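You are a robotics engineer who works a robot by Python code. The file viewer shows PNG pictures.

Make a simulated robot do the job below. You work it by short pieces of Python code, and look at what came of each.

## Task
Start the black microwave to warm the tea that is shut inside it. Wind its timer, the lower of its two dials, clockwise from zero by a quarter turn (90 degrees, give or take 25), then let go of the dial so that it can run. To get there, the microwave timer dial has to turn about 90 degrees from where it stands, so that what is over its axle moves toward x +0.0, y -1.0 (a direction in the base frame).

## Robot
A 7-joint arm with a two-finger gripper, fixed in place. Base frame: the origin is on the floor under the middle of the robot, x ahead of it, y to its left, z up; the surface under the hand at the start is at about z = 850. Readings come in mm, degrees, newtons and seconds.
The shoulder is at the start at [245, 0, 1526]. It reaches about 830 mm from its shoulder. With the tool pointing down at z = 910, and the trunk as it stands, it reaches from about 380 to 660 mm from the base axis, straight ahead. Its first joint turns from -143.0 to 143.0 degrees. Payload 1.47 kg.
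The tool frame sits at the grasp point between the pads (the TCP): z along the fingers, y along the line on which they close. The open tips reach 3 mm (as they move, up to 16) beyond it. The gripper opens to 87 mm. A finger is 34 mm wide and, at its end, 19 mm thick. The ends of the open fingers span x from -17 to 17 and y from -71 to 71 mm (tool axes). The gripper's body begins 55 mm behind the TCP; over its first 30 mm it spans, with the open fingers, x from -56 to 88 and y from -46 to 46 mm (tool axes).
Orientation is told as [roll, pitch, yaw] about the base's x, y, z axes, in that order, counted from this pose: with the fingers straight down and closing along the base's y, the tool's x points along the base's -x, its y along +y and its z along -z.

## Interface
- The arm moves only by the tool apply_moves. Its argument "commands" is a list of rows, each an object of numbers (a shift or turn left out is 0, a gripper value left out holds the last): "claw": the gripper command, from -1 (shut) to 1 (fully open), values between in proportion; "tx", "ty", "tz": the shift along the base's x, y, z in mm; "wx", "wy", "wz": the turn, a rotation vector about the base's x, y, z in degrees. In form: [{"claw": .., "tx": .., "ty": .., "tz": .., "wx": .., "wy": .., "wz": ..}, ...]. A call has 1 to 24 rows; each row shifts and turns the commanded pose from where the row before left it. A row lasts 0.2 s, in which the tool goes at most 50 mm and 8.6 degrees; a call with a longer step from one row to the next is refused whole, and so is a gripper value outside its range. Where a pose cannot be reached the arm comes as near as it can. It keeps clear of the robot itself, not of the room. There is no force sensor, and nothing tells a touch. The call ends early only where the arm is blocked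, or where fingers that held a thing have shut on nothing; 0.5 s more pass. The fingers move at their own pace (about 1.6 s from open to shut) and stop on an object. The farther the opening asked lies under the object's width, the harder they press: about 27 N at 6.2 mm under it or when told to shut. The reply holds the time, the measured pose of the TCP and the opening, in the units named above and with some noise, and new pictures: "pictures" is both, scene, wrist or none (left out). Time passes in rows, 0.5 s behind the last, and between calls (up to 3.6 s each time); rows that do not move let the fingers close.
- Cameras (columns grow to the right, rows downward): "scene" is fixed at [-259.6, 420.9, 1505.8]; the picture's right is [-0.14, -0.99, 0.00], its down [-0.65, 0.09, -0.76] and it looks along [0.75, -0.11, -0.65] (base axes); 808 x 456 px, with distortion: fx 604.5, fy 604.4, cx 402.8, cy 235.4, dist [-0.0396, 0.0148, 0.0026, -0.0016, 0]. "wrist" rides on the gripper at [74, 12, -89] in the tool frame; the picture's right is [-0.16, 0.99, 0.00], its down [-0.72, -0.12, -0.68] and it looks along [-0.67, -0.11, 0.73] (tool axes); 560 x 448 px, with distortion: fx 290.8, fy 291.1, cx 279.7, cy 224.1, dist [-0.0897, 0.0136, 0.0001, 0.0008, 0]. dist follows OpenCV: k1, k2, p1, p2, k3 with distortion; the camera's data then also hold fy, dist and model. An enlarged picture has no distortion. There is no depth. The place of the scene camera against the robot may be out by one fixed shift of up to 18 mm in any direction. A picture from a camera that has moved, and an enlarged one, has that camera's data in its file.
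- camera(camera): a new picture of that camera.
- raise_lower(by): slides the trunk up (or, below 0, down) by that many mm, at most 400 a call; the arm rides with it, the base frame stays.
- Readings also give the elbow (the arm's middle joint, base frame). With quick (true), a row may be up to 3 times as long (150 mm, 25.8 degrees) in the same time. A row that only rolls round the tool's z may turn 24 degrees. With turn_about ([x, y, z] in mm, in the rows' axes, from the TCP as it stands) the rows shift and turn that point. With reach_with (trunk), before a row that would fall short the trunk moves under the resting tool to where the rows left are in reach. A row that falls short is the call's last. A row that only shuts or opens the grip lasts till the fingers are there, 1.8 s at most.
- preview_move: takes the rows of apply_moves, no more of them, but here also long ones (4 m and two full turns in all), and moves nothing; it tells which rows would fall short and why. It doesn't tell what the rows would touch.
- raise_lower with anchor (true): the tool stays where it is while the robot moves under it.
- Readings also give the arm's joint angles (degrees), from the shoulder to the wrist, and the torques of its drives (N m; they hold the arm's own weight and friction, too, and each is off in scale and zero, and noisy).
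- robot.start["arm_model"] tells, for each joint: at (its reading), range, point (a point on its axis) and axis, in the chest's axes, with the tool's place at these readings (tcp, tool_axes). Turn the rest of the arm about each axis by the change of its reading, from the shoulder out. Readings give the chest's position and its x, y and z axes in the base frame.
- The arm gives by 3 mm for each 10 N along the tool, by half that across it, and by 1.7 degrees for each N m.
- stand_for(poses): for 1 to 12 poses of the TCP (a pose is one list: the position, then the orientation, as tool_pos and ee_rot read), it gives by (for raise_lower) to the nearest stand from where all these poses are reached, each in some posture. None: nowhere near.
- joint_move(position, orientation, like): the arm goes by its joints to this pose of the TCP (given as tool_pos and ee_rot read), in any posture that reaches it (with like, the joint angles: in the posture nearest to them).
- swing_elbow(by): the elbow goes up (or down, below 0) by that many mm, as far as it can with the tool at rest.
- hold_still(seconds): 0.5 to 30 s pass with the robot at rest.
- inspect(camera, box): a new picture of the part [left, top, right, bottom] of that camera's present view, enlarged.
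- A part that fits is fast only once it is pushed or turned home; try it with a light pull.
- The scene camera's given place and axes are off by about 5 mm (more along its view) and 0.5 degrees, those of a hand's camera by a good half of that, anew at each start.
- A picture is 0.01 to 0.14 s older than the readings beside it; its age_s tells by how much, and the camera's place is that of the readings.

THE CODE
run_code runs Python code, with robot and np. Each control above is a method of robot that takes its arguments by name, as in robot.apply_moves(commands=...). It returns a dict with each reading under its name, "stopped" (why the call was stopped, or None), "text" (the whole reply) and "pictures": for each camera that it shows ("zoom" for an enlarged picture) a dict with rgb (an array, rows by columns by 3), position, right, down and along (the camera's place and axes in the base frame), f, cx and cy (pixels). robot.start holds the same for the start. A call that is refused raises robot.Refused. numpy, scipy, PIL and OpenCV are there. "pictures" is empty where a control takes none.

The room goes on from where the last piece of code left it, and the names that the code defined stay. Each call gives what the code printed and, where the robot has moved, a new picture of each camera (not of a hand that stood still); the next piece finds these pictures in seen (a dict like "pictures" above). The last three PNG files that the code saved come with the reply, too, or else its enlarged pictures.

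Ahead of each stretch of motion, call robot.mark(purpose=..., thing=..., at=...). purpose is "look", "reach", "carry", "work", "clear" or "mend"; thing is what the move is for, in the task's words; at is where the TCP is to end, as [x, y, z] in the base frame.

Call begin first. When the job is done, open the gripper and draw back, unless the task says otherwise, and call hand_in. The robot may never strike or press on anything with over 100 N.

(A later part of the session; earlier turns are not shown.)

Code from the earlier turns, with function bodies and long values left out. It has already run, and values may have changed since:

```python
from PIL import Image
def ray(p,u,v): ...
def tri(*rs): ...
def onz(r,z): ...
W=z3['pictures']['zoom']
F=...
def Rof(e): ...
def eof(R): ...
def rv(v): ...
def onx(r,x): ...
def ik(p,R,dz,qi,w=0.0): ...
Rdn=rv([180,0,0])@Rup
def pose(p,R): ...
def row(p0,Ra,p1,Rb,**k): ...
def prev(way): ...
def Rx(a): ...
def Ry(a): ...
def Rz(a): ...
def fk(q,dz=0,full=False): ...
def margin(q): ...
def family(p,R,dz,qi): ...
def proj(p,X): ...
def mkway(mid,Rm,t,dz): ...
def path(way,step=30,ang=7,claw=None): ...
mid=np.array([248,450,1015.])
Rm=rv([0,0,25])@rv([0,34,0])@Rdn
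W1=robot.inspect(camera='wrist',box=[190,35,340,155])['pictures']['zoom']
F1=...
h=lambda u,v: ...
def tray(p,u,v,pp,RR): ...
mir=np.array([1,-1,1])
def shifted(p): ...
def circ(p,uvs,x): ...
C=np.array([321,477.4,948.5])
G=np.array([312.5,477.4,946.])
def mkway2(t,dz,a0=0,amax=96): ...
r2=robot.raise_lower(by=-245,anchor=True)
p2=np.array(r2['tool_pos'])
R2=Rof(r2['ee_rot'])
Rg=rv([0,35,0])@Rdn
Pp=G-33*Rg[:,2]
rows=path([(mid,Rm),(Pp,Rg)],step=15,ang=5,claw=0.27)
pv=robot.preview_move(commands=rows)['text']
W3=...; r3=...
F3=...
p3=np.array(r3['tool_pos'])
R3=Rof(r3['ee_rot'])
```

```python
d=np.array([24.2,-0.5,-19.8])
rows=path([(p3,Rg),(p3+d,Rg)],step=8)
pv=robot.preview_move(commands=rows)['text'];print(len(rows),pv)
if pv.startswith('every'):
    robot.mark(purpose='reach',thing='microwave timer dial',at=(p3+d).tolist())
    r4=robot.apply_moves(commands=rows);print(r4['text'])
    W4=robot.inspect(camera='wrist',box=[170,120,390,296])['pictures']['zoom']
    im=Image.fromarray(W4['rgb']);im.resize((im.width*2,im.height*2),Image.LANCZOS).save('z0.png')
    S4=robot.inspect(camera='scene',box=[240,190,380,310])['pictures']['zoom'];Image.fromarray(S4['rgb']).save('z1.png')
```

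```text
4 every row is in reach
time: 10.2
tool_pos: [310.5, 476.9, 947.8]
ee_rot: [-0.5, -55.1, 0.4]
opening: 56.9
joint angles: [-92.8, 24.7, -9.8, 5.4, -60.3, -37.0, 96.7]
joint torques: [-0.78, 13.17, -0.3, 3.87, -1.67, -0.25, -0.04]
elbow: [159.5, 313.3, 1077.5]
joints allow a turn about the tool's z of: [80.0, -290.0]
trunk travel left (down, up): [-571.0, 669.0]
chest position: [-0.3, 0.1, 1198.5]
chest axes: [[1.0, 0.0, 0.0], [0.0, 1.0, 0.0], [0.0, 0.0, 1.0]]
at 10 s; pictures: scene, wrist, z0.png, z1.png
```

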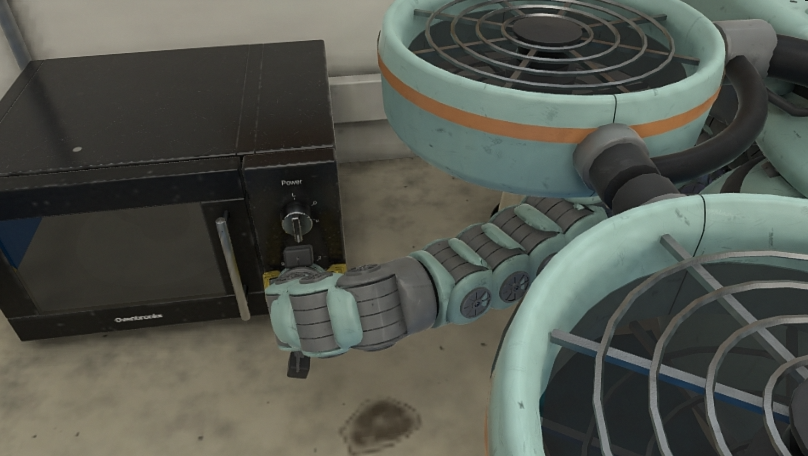

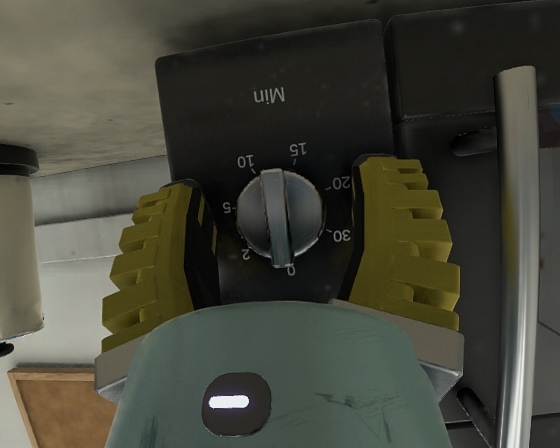

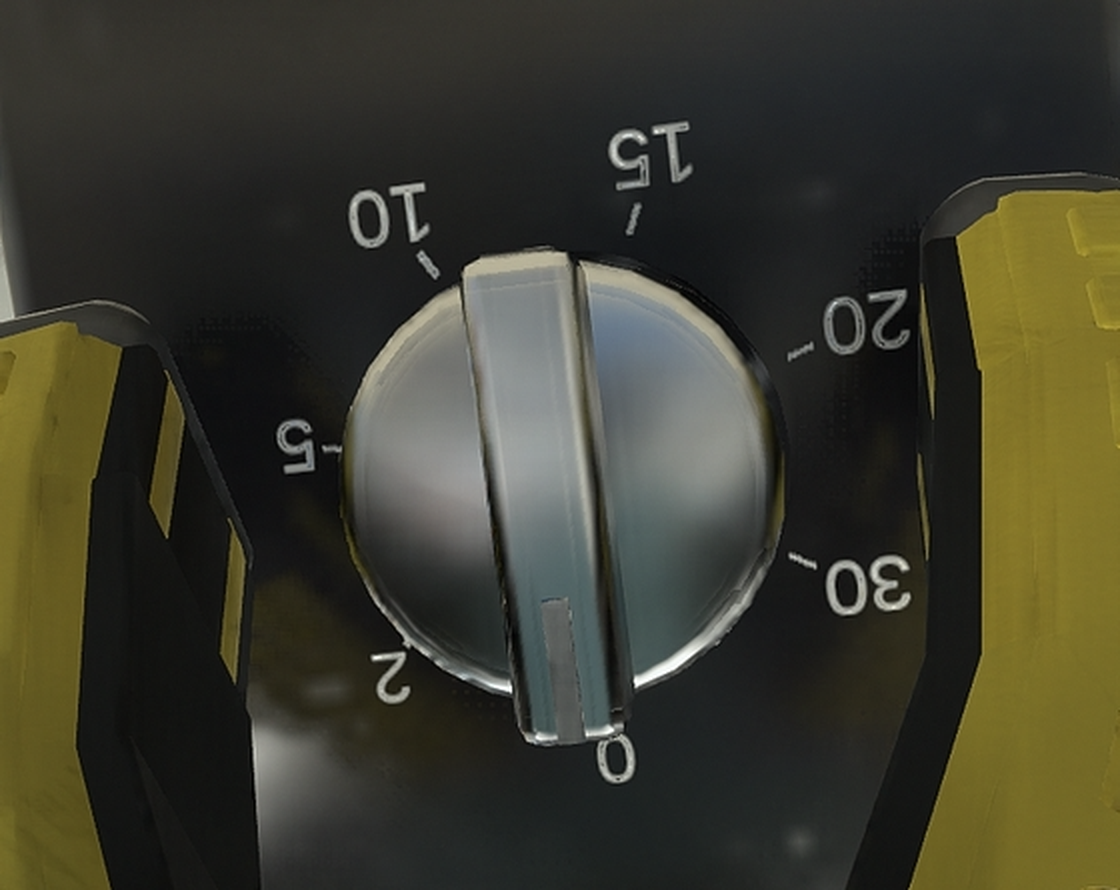

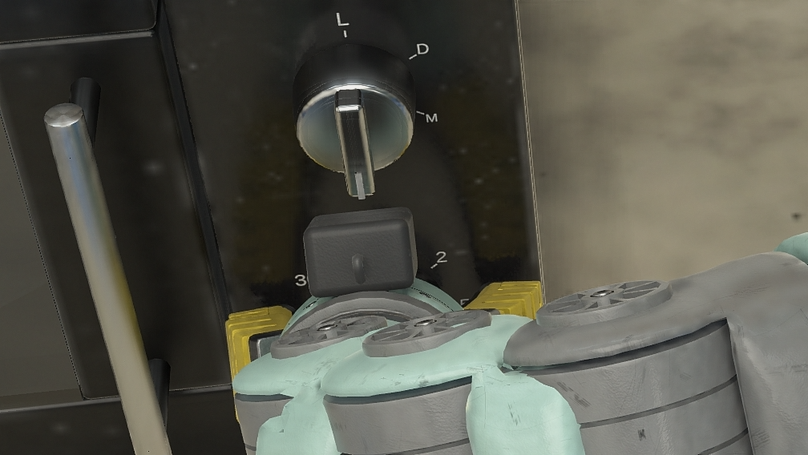

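```python
p4=np.array(r4['tool_pos']);R4=Rof(r4['ee_rot'])
for x in (333,336):print('ticks',circ(W4,[h(*u) for u in [(332,448),(427,264),(633,219),(800,352),(803,561)]],x))
print('face',circ(W4,[h(*u) for u in [(341,490),(372,365),(450,290),(680,290),(755,375),(783,500),(755,595),(680,672),(470,682),(380,610)]],314))
print(tri(ray(W4,*h(555,599)),ray(W,*F['mbot'][1])),tri(ray(W4,*h(555,599)),ray(W3,*h(*F3['mbot']))))
ta=[10,-0.5,1.5]
for tot in (90,94):
    print(robot.preview_move(commands=[{'wx':tot/18}]*18,turn_about=ta)['text'])
q=np.array(r4['joint angles']);Cc=p4+ta
for a in range(0,91,5):
    Ra=rv([a,0,0]);q,e=ik(Cc+Ra@(p4-Cc),Ra@R4,-242,q,w=.02)
    pp=fk(q,-242,True)[2]
    if a%15==0:print(a,q,round(e,1),pp[pp[:-1,2].argmin()])
```

```text
ticks (array([476.45, 949.82,  23.68]), np.float64(0.035454443472698216))
ticks (array([476.18, 950.09,  24.2 ]), np.float64(0.036230251847385375))
face (array([476.69, 949.72,  18.51]), np.float64(0.27339581169312765))
(array([302.61, 475.7 , 956.36]), [np.float64(0.9818028270277659), np.float64(0.9818028270278931)]) (array([299.18, 476.37, 956.31]), [np.float64(0.48428598767351616), np.float64(0.48428598767354747)])
every row is in reach
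every row is in reach
0 [-92.73  24.54 -10.     5.62 -60.74 -37.2   96.32] 0.0 [ 210.11  477.27 1017.83]
15 [-95.93  19.45  -9.59  12.55 -70.39 -35.94  95.59] 0.0 [ 210.11  459.5  1015.72]
30 [-99.3   16.15  -8.55  16.4  -74.23 -33.45 102.1 ] 0.0 [163.42 218.75 997.32]
45 [-102.01   13.5    -7.41   18.71  -76.72  -30.68  112.98] 0.0 [164.02 195.67 973.52]
60 [-104.52   11.41   -5.78   19.73  -79.34  -28.08  127.92] 0.0 [168.75 175.9  954.17]
75 [-107.42   10.     -3.3    19.47  -82.88  -26.2   146.96] 0.0 [159.9  205.73 938.31]
90 [-111.25    9.43   -0.06   17.9   -87.54  -25.54  169.55] 0.0 [167.94 199.12 924.12]
at 10 s; pictures: scene, wrist
```

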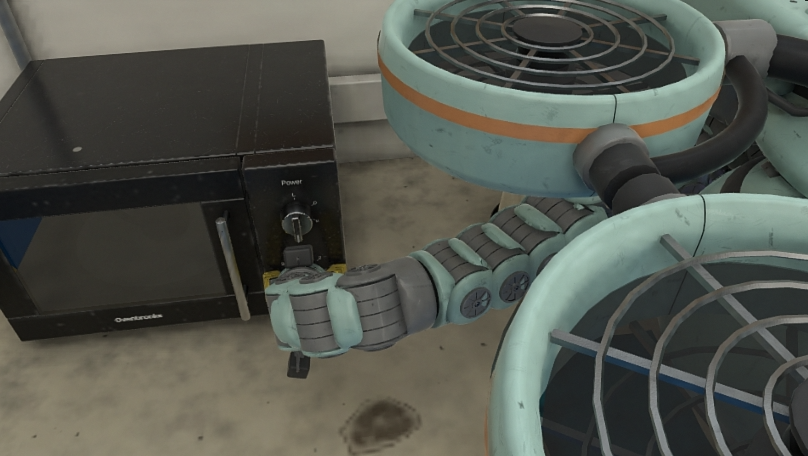

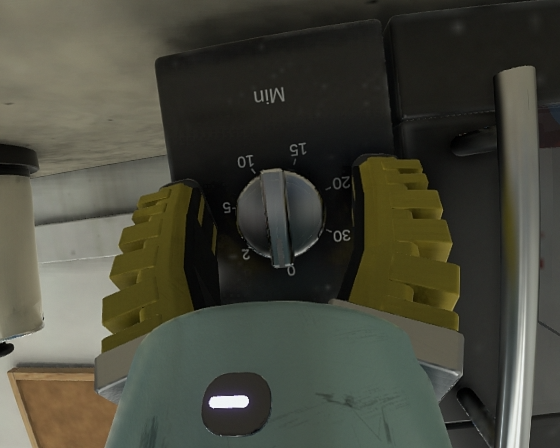

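```python
robot.mark(purpose='reach',thing='microwave timer dial',at=p4.tolist())
r5=robot.apply_moves(commands=[{'claw':-0.45}]);print(r5['text'])
W5=robot.inspect(camera='wrist',box=[170,120,390,296])['pictures']['zoom']
im=Image.fromarray(W5['rgb']);im.resize((im.width*2,im.height*2),Image.LANCZOS).save('z0.png')
print(robot.preview_move(commands=[{'wx':5}]*18,turn_about=[10,-0.3,2.0])['text'])
```

```text
time: 11.1
tool_pos: [309.2, 476.3, 947.6]
ee_rot: [-0.4, -55.2, 0.4]
opening: 30.9
joint angles: [-92.8, 24.7, -9.9, 5.5, -60.6, -37.1, 96.6]
joint torques: [0.29, 10.16, 0.83, 1.38, -1.47, -0.38, -0.02]
elbow: [156.6, 314.8, 1075.8]
joints allow a turn about the tool's z of: [80.0, -290.0]
trunk travel left (down, up): [-571.0, 669.0]
chest position: [-0.5, 0.3, 1198.5]
chest axes: [[1.0, 0.0, -0.0002], [0.0, 1.0, 0.0002], [0.0002, -0.0002, 1.0]]
every row is in reach
at 11 s; pictures: scene, wrist, z0.png
```

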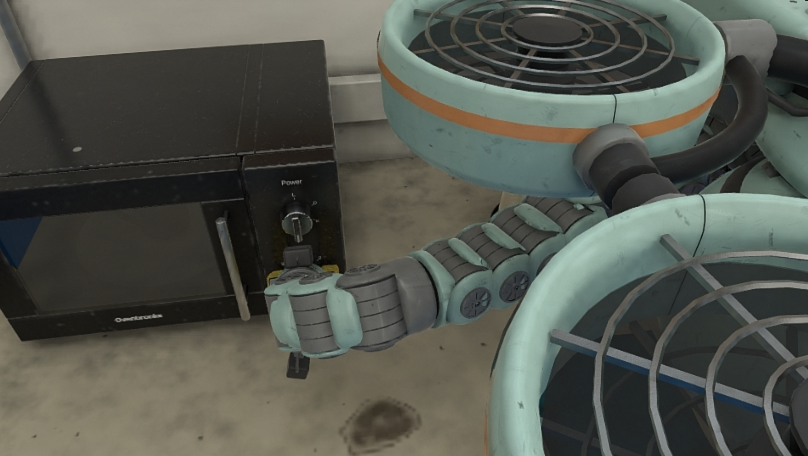

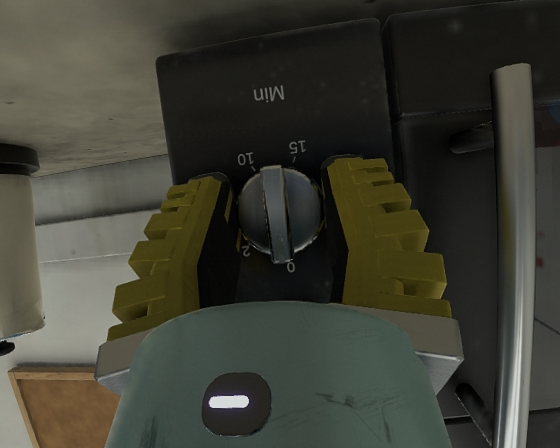

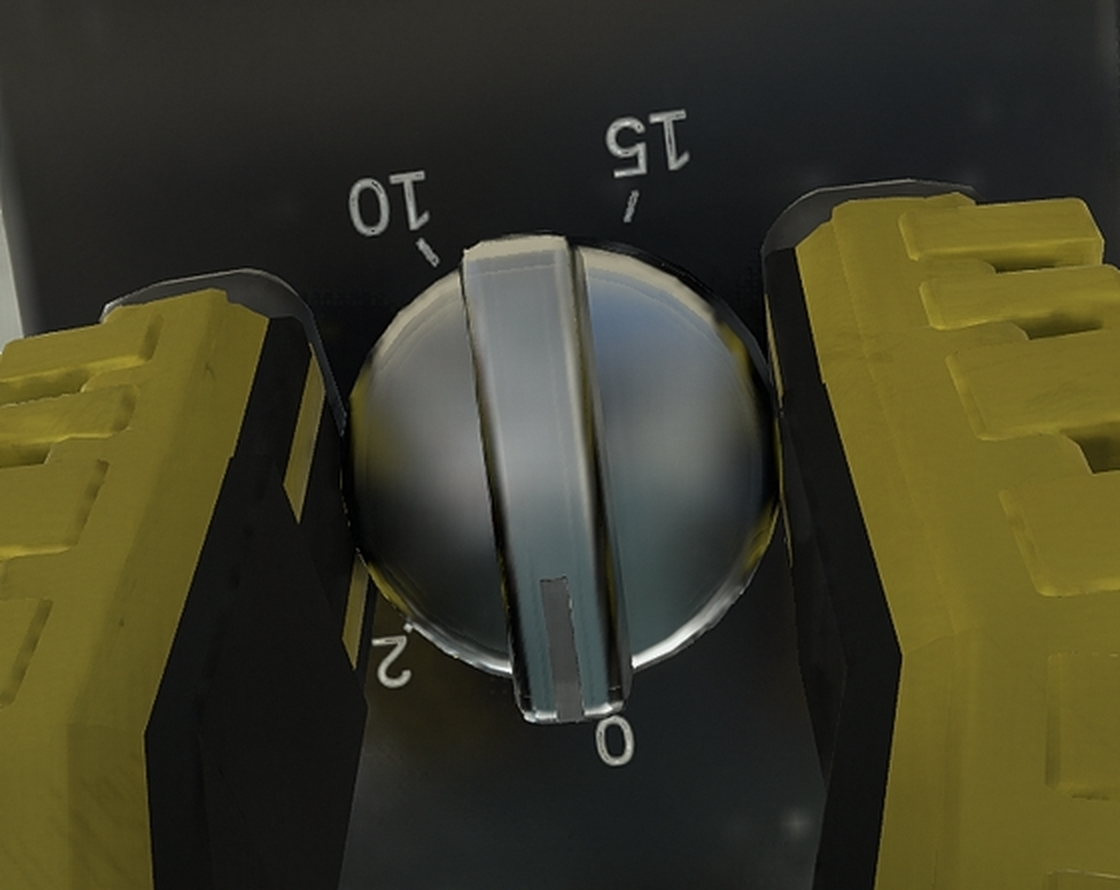

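```python
p5=np.array(r5['tool_pos']);ta=np.array([10,-0.3,2.0])
rows=[{'wx':float(w)} for w in [2,4]+[6]*12+[5,4,2,1]]
pv=robot.preview_move(commands=rows,turn_about=ta.tolist())['text'];print(sum(r['wx'] for r in rows),pv)
if pv.startswith('every'):
    robot.mark(purpose='work',thing='microwave timer dial',at=(p5+ta-rv([90,0,0])@ta).tolist())
    r6=robot.apply_moves(commands=rows,turn_about=ta.tolist());print(r6['text'])
    W6=robot.inspect(camera='wrist',box=[170,120,390,296])['pictures']['zoom']
    im=Image.fromarray(W6['rgb']);im.resize((im.width*2,im.height*2),Image.LANCZOS).save('z0.png')
    S6=robot.inspect(camera='scene',box=[240,190,400,330])['pictures']['zoom'];Image.fromarray(S6['rgb']).save('z1.png')
```

```text
90.0 every row is in reach
time: 15.2
tool_pos: [308.9, 474.7, 946.9]
ee_rot: [89.6, -0.1, -55.4]
opening: 29.3
joint angles: [-110.8, 9.5, -0.5, 17.7, -88.4, -25.6, 170.2]
joint torques: [-0.3, 15.15, 3.16, 6.83, -2.41, 2.34, -0.01]
elbow: [165.8, 196.6, 924.2]
joints allow a turn about the tool's z of: [0.0, -340.0]
trunk travel left (down, up): [-571.0, 669.0]
chest position: [-0.8, -1.1, 1198.1]
chest axes: [[1.0, 0.0, -0.0005], [0.0, 1.0, -0.001], [0.0005, 0.001, 1.0]]
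at 17 s; pictures: scene, wrist, z0.png, z1.png
```

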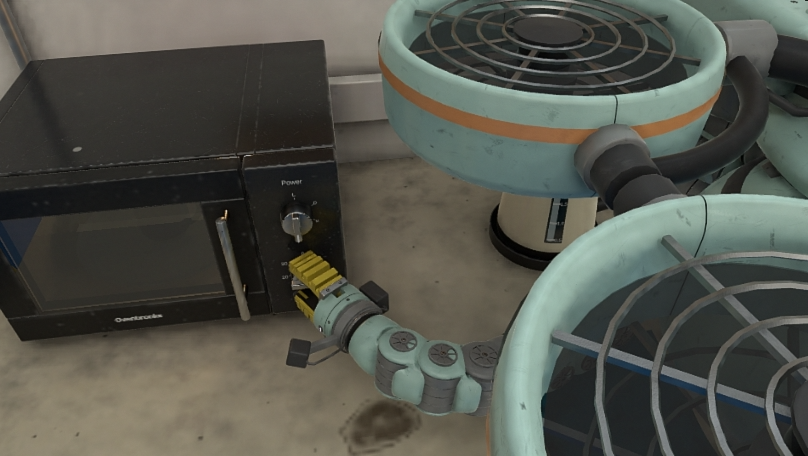

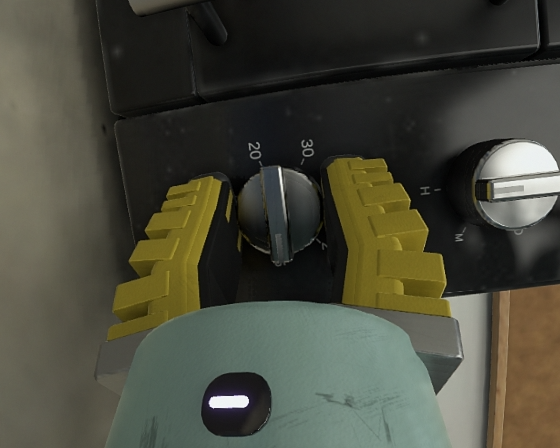

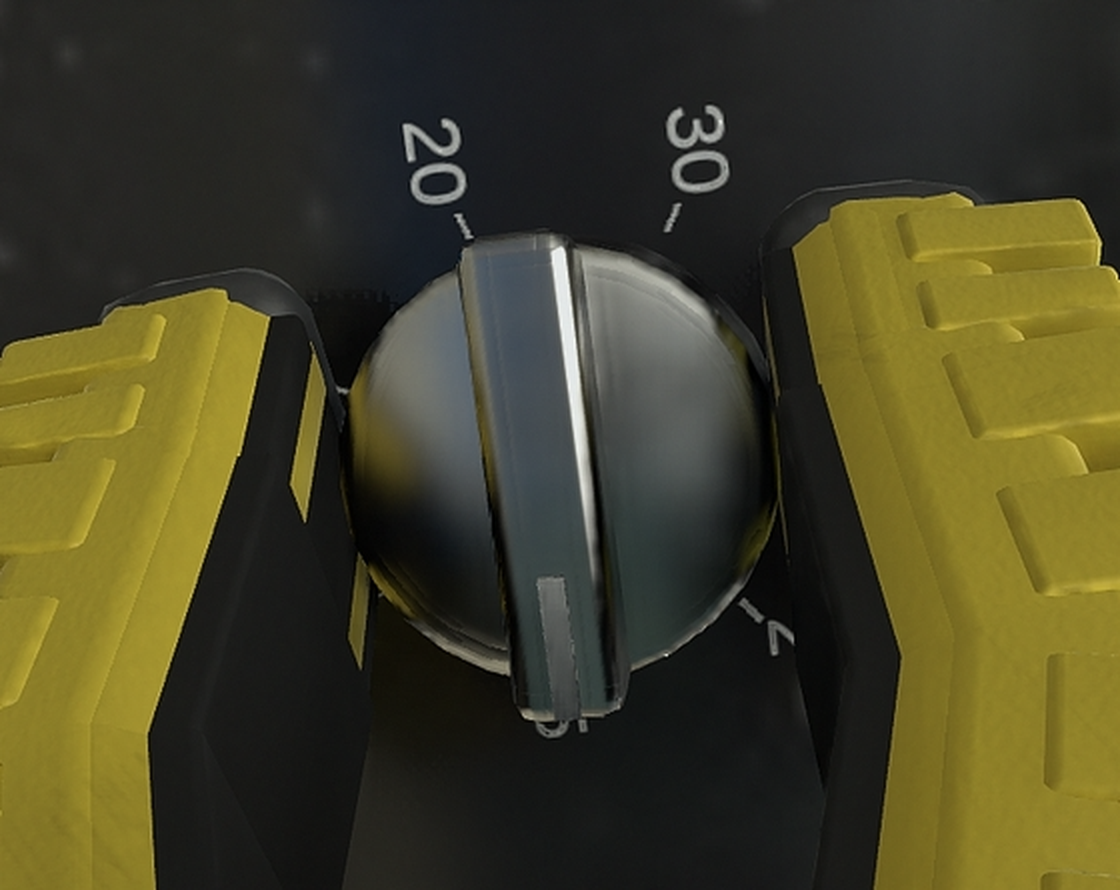

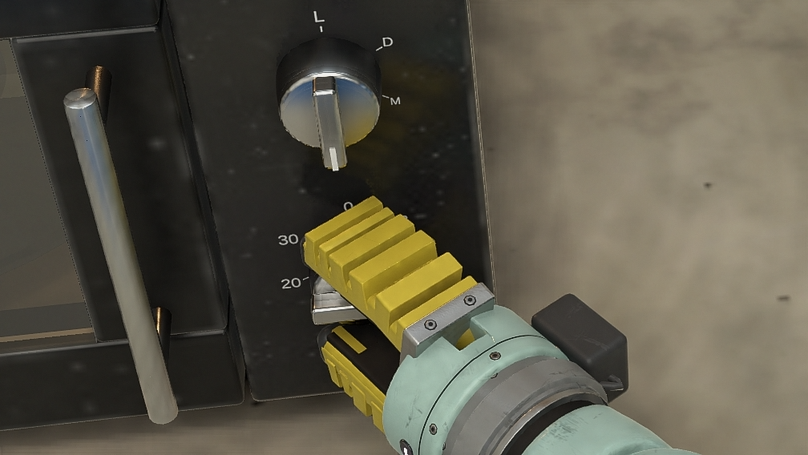

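```python
p6=np.array(r6['tool_pos']);R6=Rof(r6['ee_rot'])
for d1,d2,rr in (([-33,-18,2],[-80,-55,35],[-10,0,8]),([-33,-18,2],[-80,-55,40],[0,0,10]),([-33,-18,2],[-75,-60,45],[-15,0,0])):
    way=[(p6,R6),(p6+d1,R6),(p6+d2,rv(rr)@R6)]
    rows=path(way[:2],step=13)+path(way[1:],step=22)
    print(robot.preview_move(commands=rows)['text'])
    q=np.array(r6['joint angles']);p=p6.copy();R=R6.copy()
    for r in rows:
        p=p+[r['tx'],r['ty'],r['tz']];R=rv([r['wx'],r['wy'],r['wz']])@R
        q,e=ik(p,R,-242,q,w=.02);pp=fk(q,-242,True)[2]
        print('  ',q,round(e,1),pp[:-1,2].min().round())
```

```text
every row is in reach
   [-112.54    9.12   -1.08   18.18  -89.52  -26.28  169.52] 0.0 922.0
   [-114.12    8.97   -1.51   18.39  -90.57  -26.87  169.19] 0.0 922.0
   [-115.73    8.86   -1.93   18.55  -91.64  -27.47  168.95] 0.0 921.0
   [-116.64    8.02   -3.27   20.47  -91.93  -27.3   161.42] 0.0 922.0
   [-117.88    7.36   -4.67   22.19  -92.35  -27.18  154.21] 0.0 924.0
   [-119.45    6.88   -6.1    23.72  -92.9   -27.12  147.27] 0.0 926.0
   [-121.36    6.57   -7.52   25.1   -93.59  -27.13  140.55] 0.0 928.0
every row is in reach
   [-112.54    9.12   -1.08   18.18  -89.52  -26.28  169.52] 0.0 922.0
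   [-114.12    8.97   -1.51   18.39  -90.57  -26.87  169.19] 0.0 922.0
   [-115.73    8.86   -1.93   18.55  -91.64  -27.47  168.95] 0.0 921.0
   [-117.14    7.81   -2.73   20.41  -92.4   -27.1   164.52] 0.0 920.0
   [-118.76    6.91   -3.59   22.1   -93.2   -26.7   160.39] 0.0 919.0
   [-120.59    6.12   -4.47   23.64  -94.01  -26.29  156.47] 0.0 919.0
   [-122.66    5.45   -5.39   25.06  -94.84  -25.87  152.72] 0.0 919.0
every row is in reach
   [-112.54    9.12   -1.08   18.18  -89.52  -26.28  169.52] 0.0 922.0
   [-114.12    8.97   -1.51   18.39  -90.57  -26.87  169.19] 0.0 922.0
   [-115.73    8.86   -1.93   18.55  -91.64  -27.47  168.95] 0.0 921.0
   [-116.67    8.56   -3.41   20.15  -92.08  -28.1   160.09] 0.0 926.0
   [-118.03    8.5    -4.78   21.48  -92.91  -28.85  151.84] 0.0 932.0
   [-119.74    8.64   -6.01   22.56  -94.07  -29.7   144.13] 0.0 937.0
   [-121.69    8.97   -7.07   23.42  -95.54  -30.65  136.9 ] 0.0 942.0
at 22 s; pictures: scene, wrist
```

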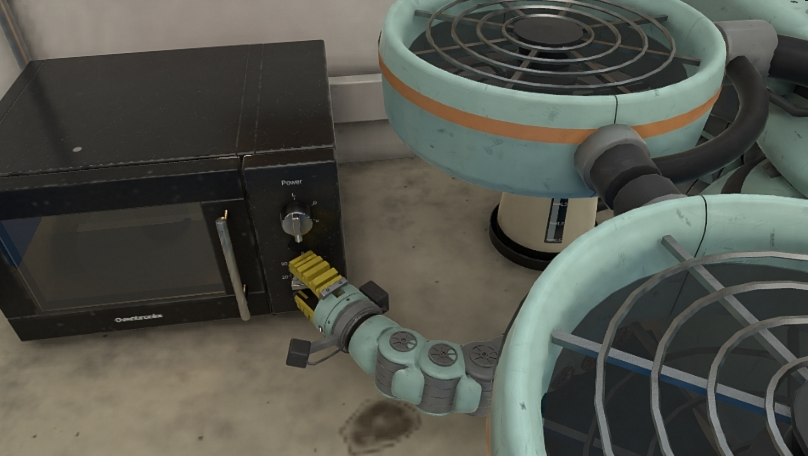

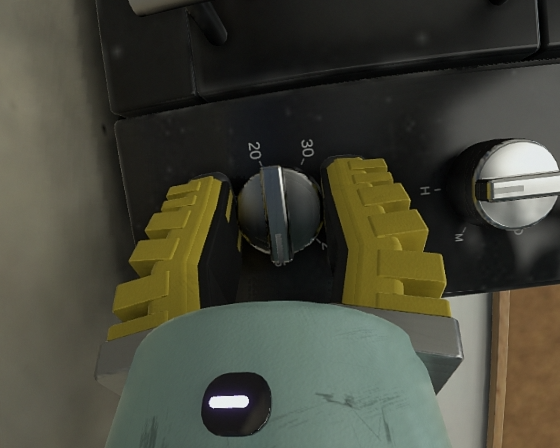

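```python
way=[(p6,R6),(p6+[-36,-19,1],R6),(p6+[-85,-65,45],rv([-15,0,0])@R6)]
rows=[{'claw':0.27}]+path(way[:2],step=14)+path(way[1:],step=22,claw=1.0)
pv=robot.preview_move(commands=rows)['text'];print(pv)
if pv.startswith('every'):
    robot.mark(purpose='clear',thing='microwave timer dial',at=way[-1][0].tolist())
    r7=robot.apply_moves(commands=rows);print(r7['text'])
    S7=robot.inspect(camera='scene',box=[270,240,345,310])['pictures']['zoom'];Image.fromarray(S7['rgb']).save('z0.png')
    S8=robot.inspect(camera='scene',box=[0,140,360,345])['pictures']['zoom'];Image.fromarray(S8['rgb']).save('z1.png')
```

```text
every row is in reach
time: 29.0
tool_pos: [224.0, 413.2, 993.4]
ee_rot: [80.9, -12.4, -53.9]
opening: 86.7
joint angles: [-122.8, 9.2, -7.2, 23.2, -96.0, -30.9, 137.0]
joint torques: [-0.02, 9.55, 0.99, 2.64, -1.75, 0.5, -0.03]
elbow: [96.7, 157.9, 951.4]
joints allow a turn about the tool's z of: [30.0, -320.0]
trunk travel left (down, up): [-571.0, 669.0]
chest position: [1.3, 0.0, 1197.8]
chest axes: [[1.0, 0.0, -0.0001], [0.0, 1.0, -0.0001], [0.0001, 0.0001, 1.0]]
at 30 s; pictures: scene, wrist, z0.png, z1.png
```

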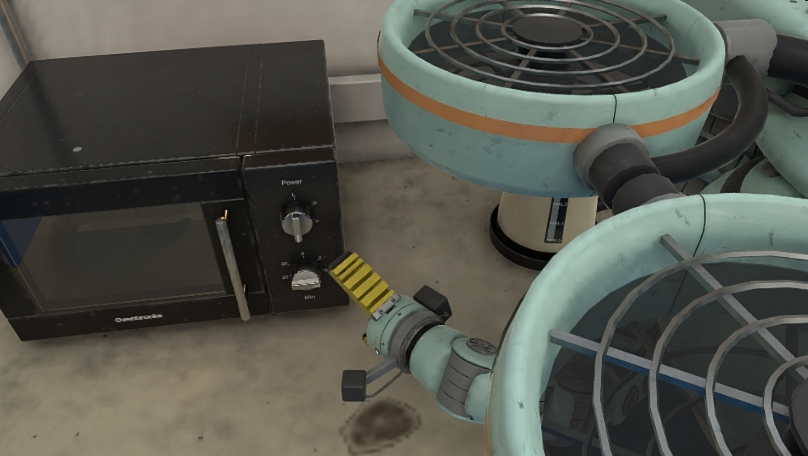

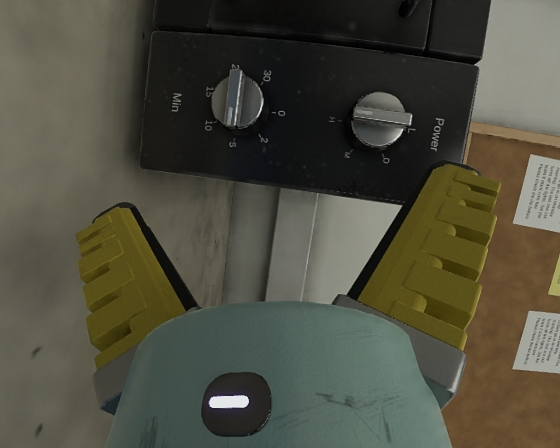

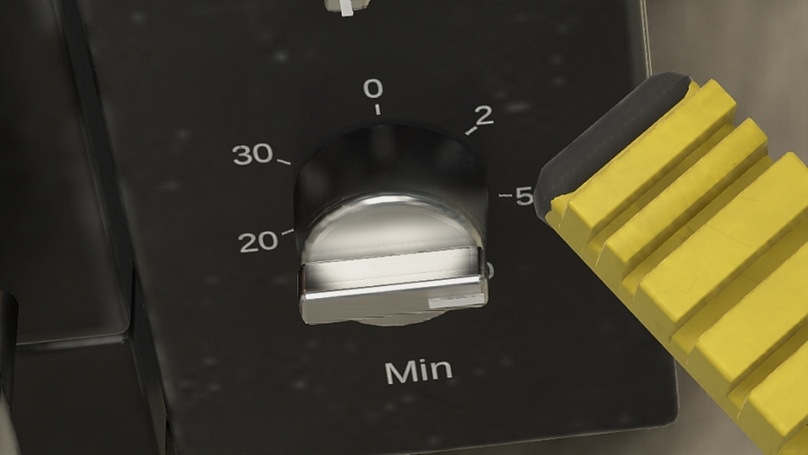

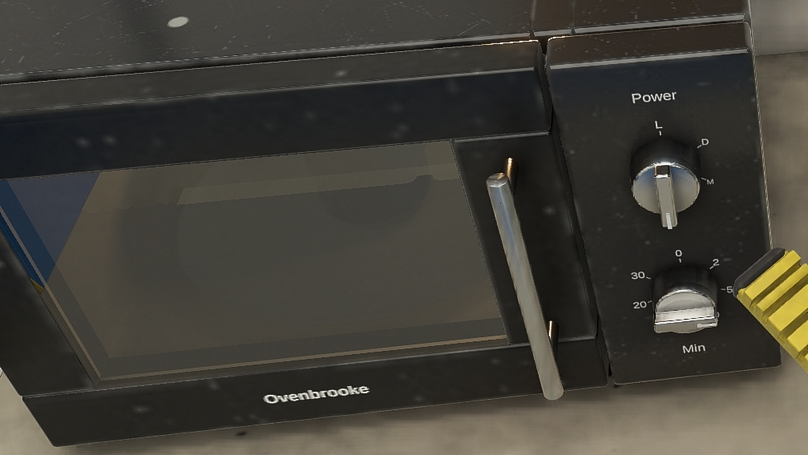

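```python
Sx=shifted(S7)
a=onx(ray(Sx,305,296),303);b=onx(ray(Sx,480,279),303);v=b-a
print('angle clockwise from up',np.degrees(np.arctan2(-v[1],v[2])))
```

```text
angle clockwise from up 90.31189576162951
at 30 s; pictures: none, as the robot has not moved
```

Request:
hand_in()

```text
Handed in.
```

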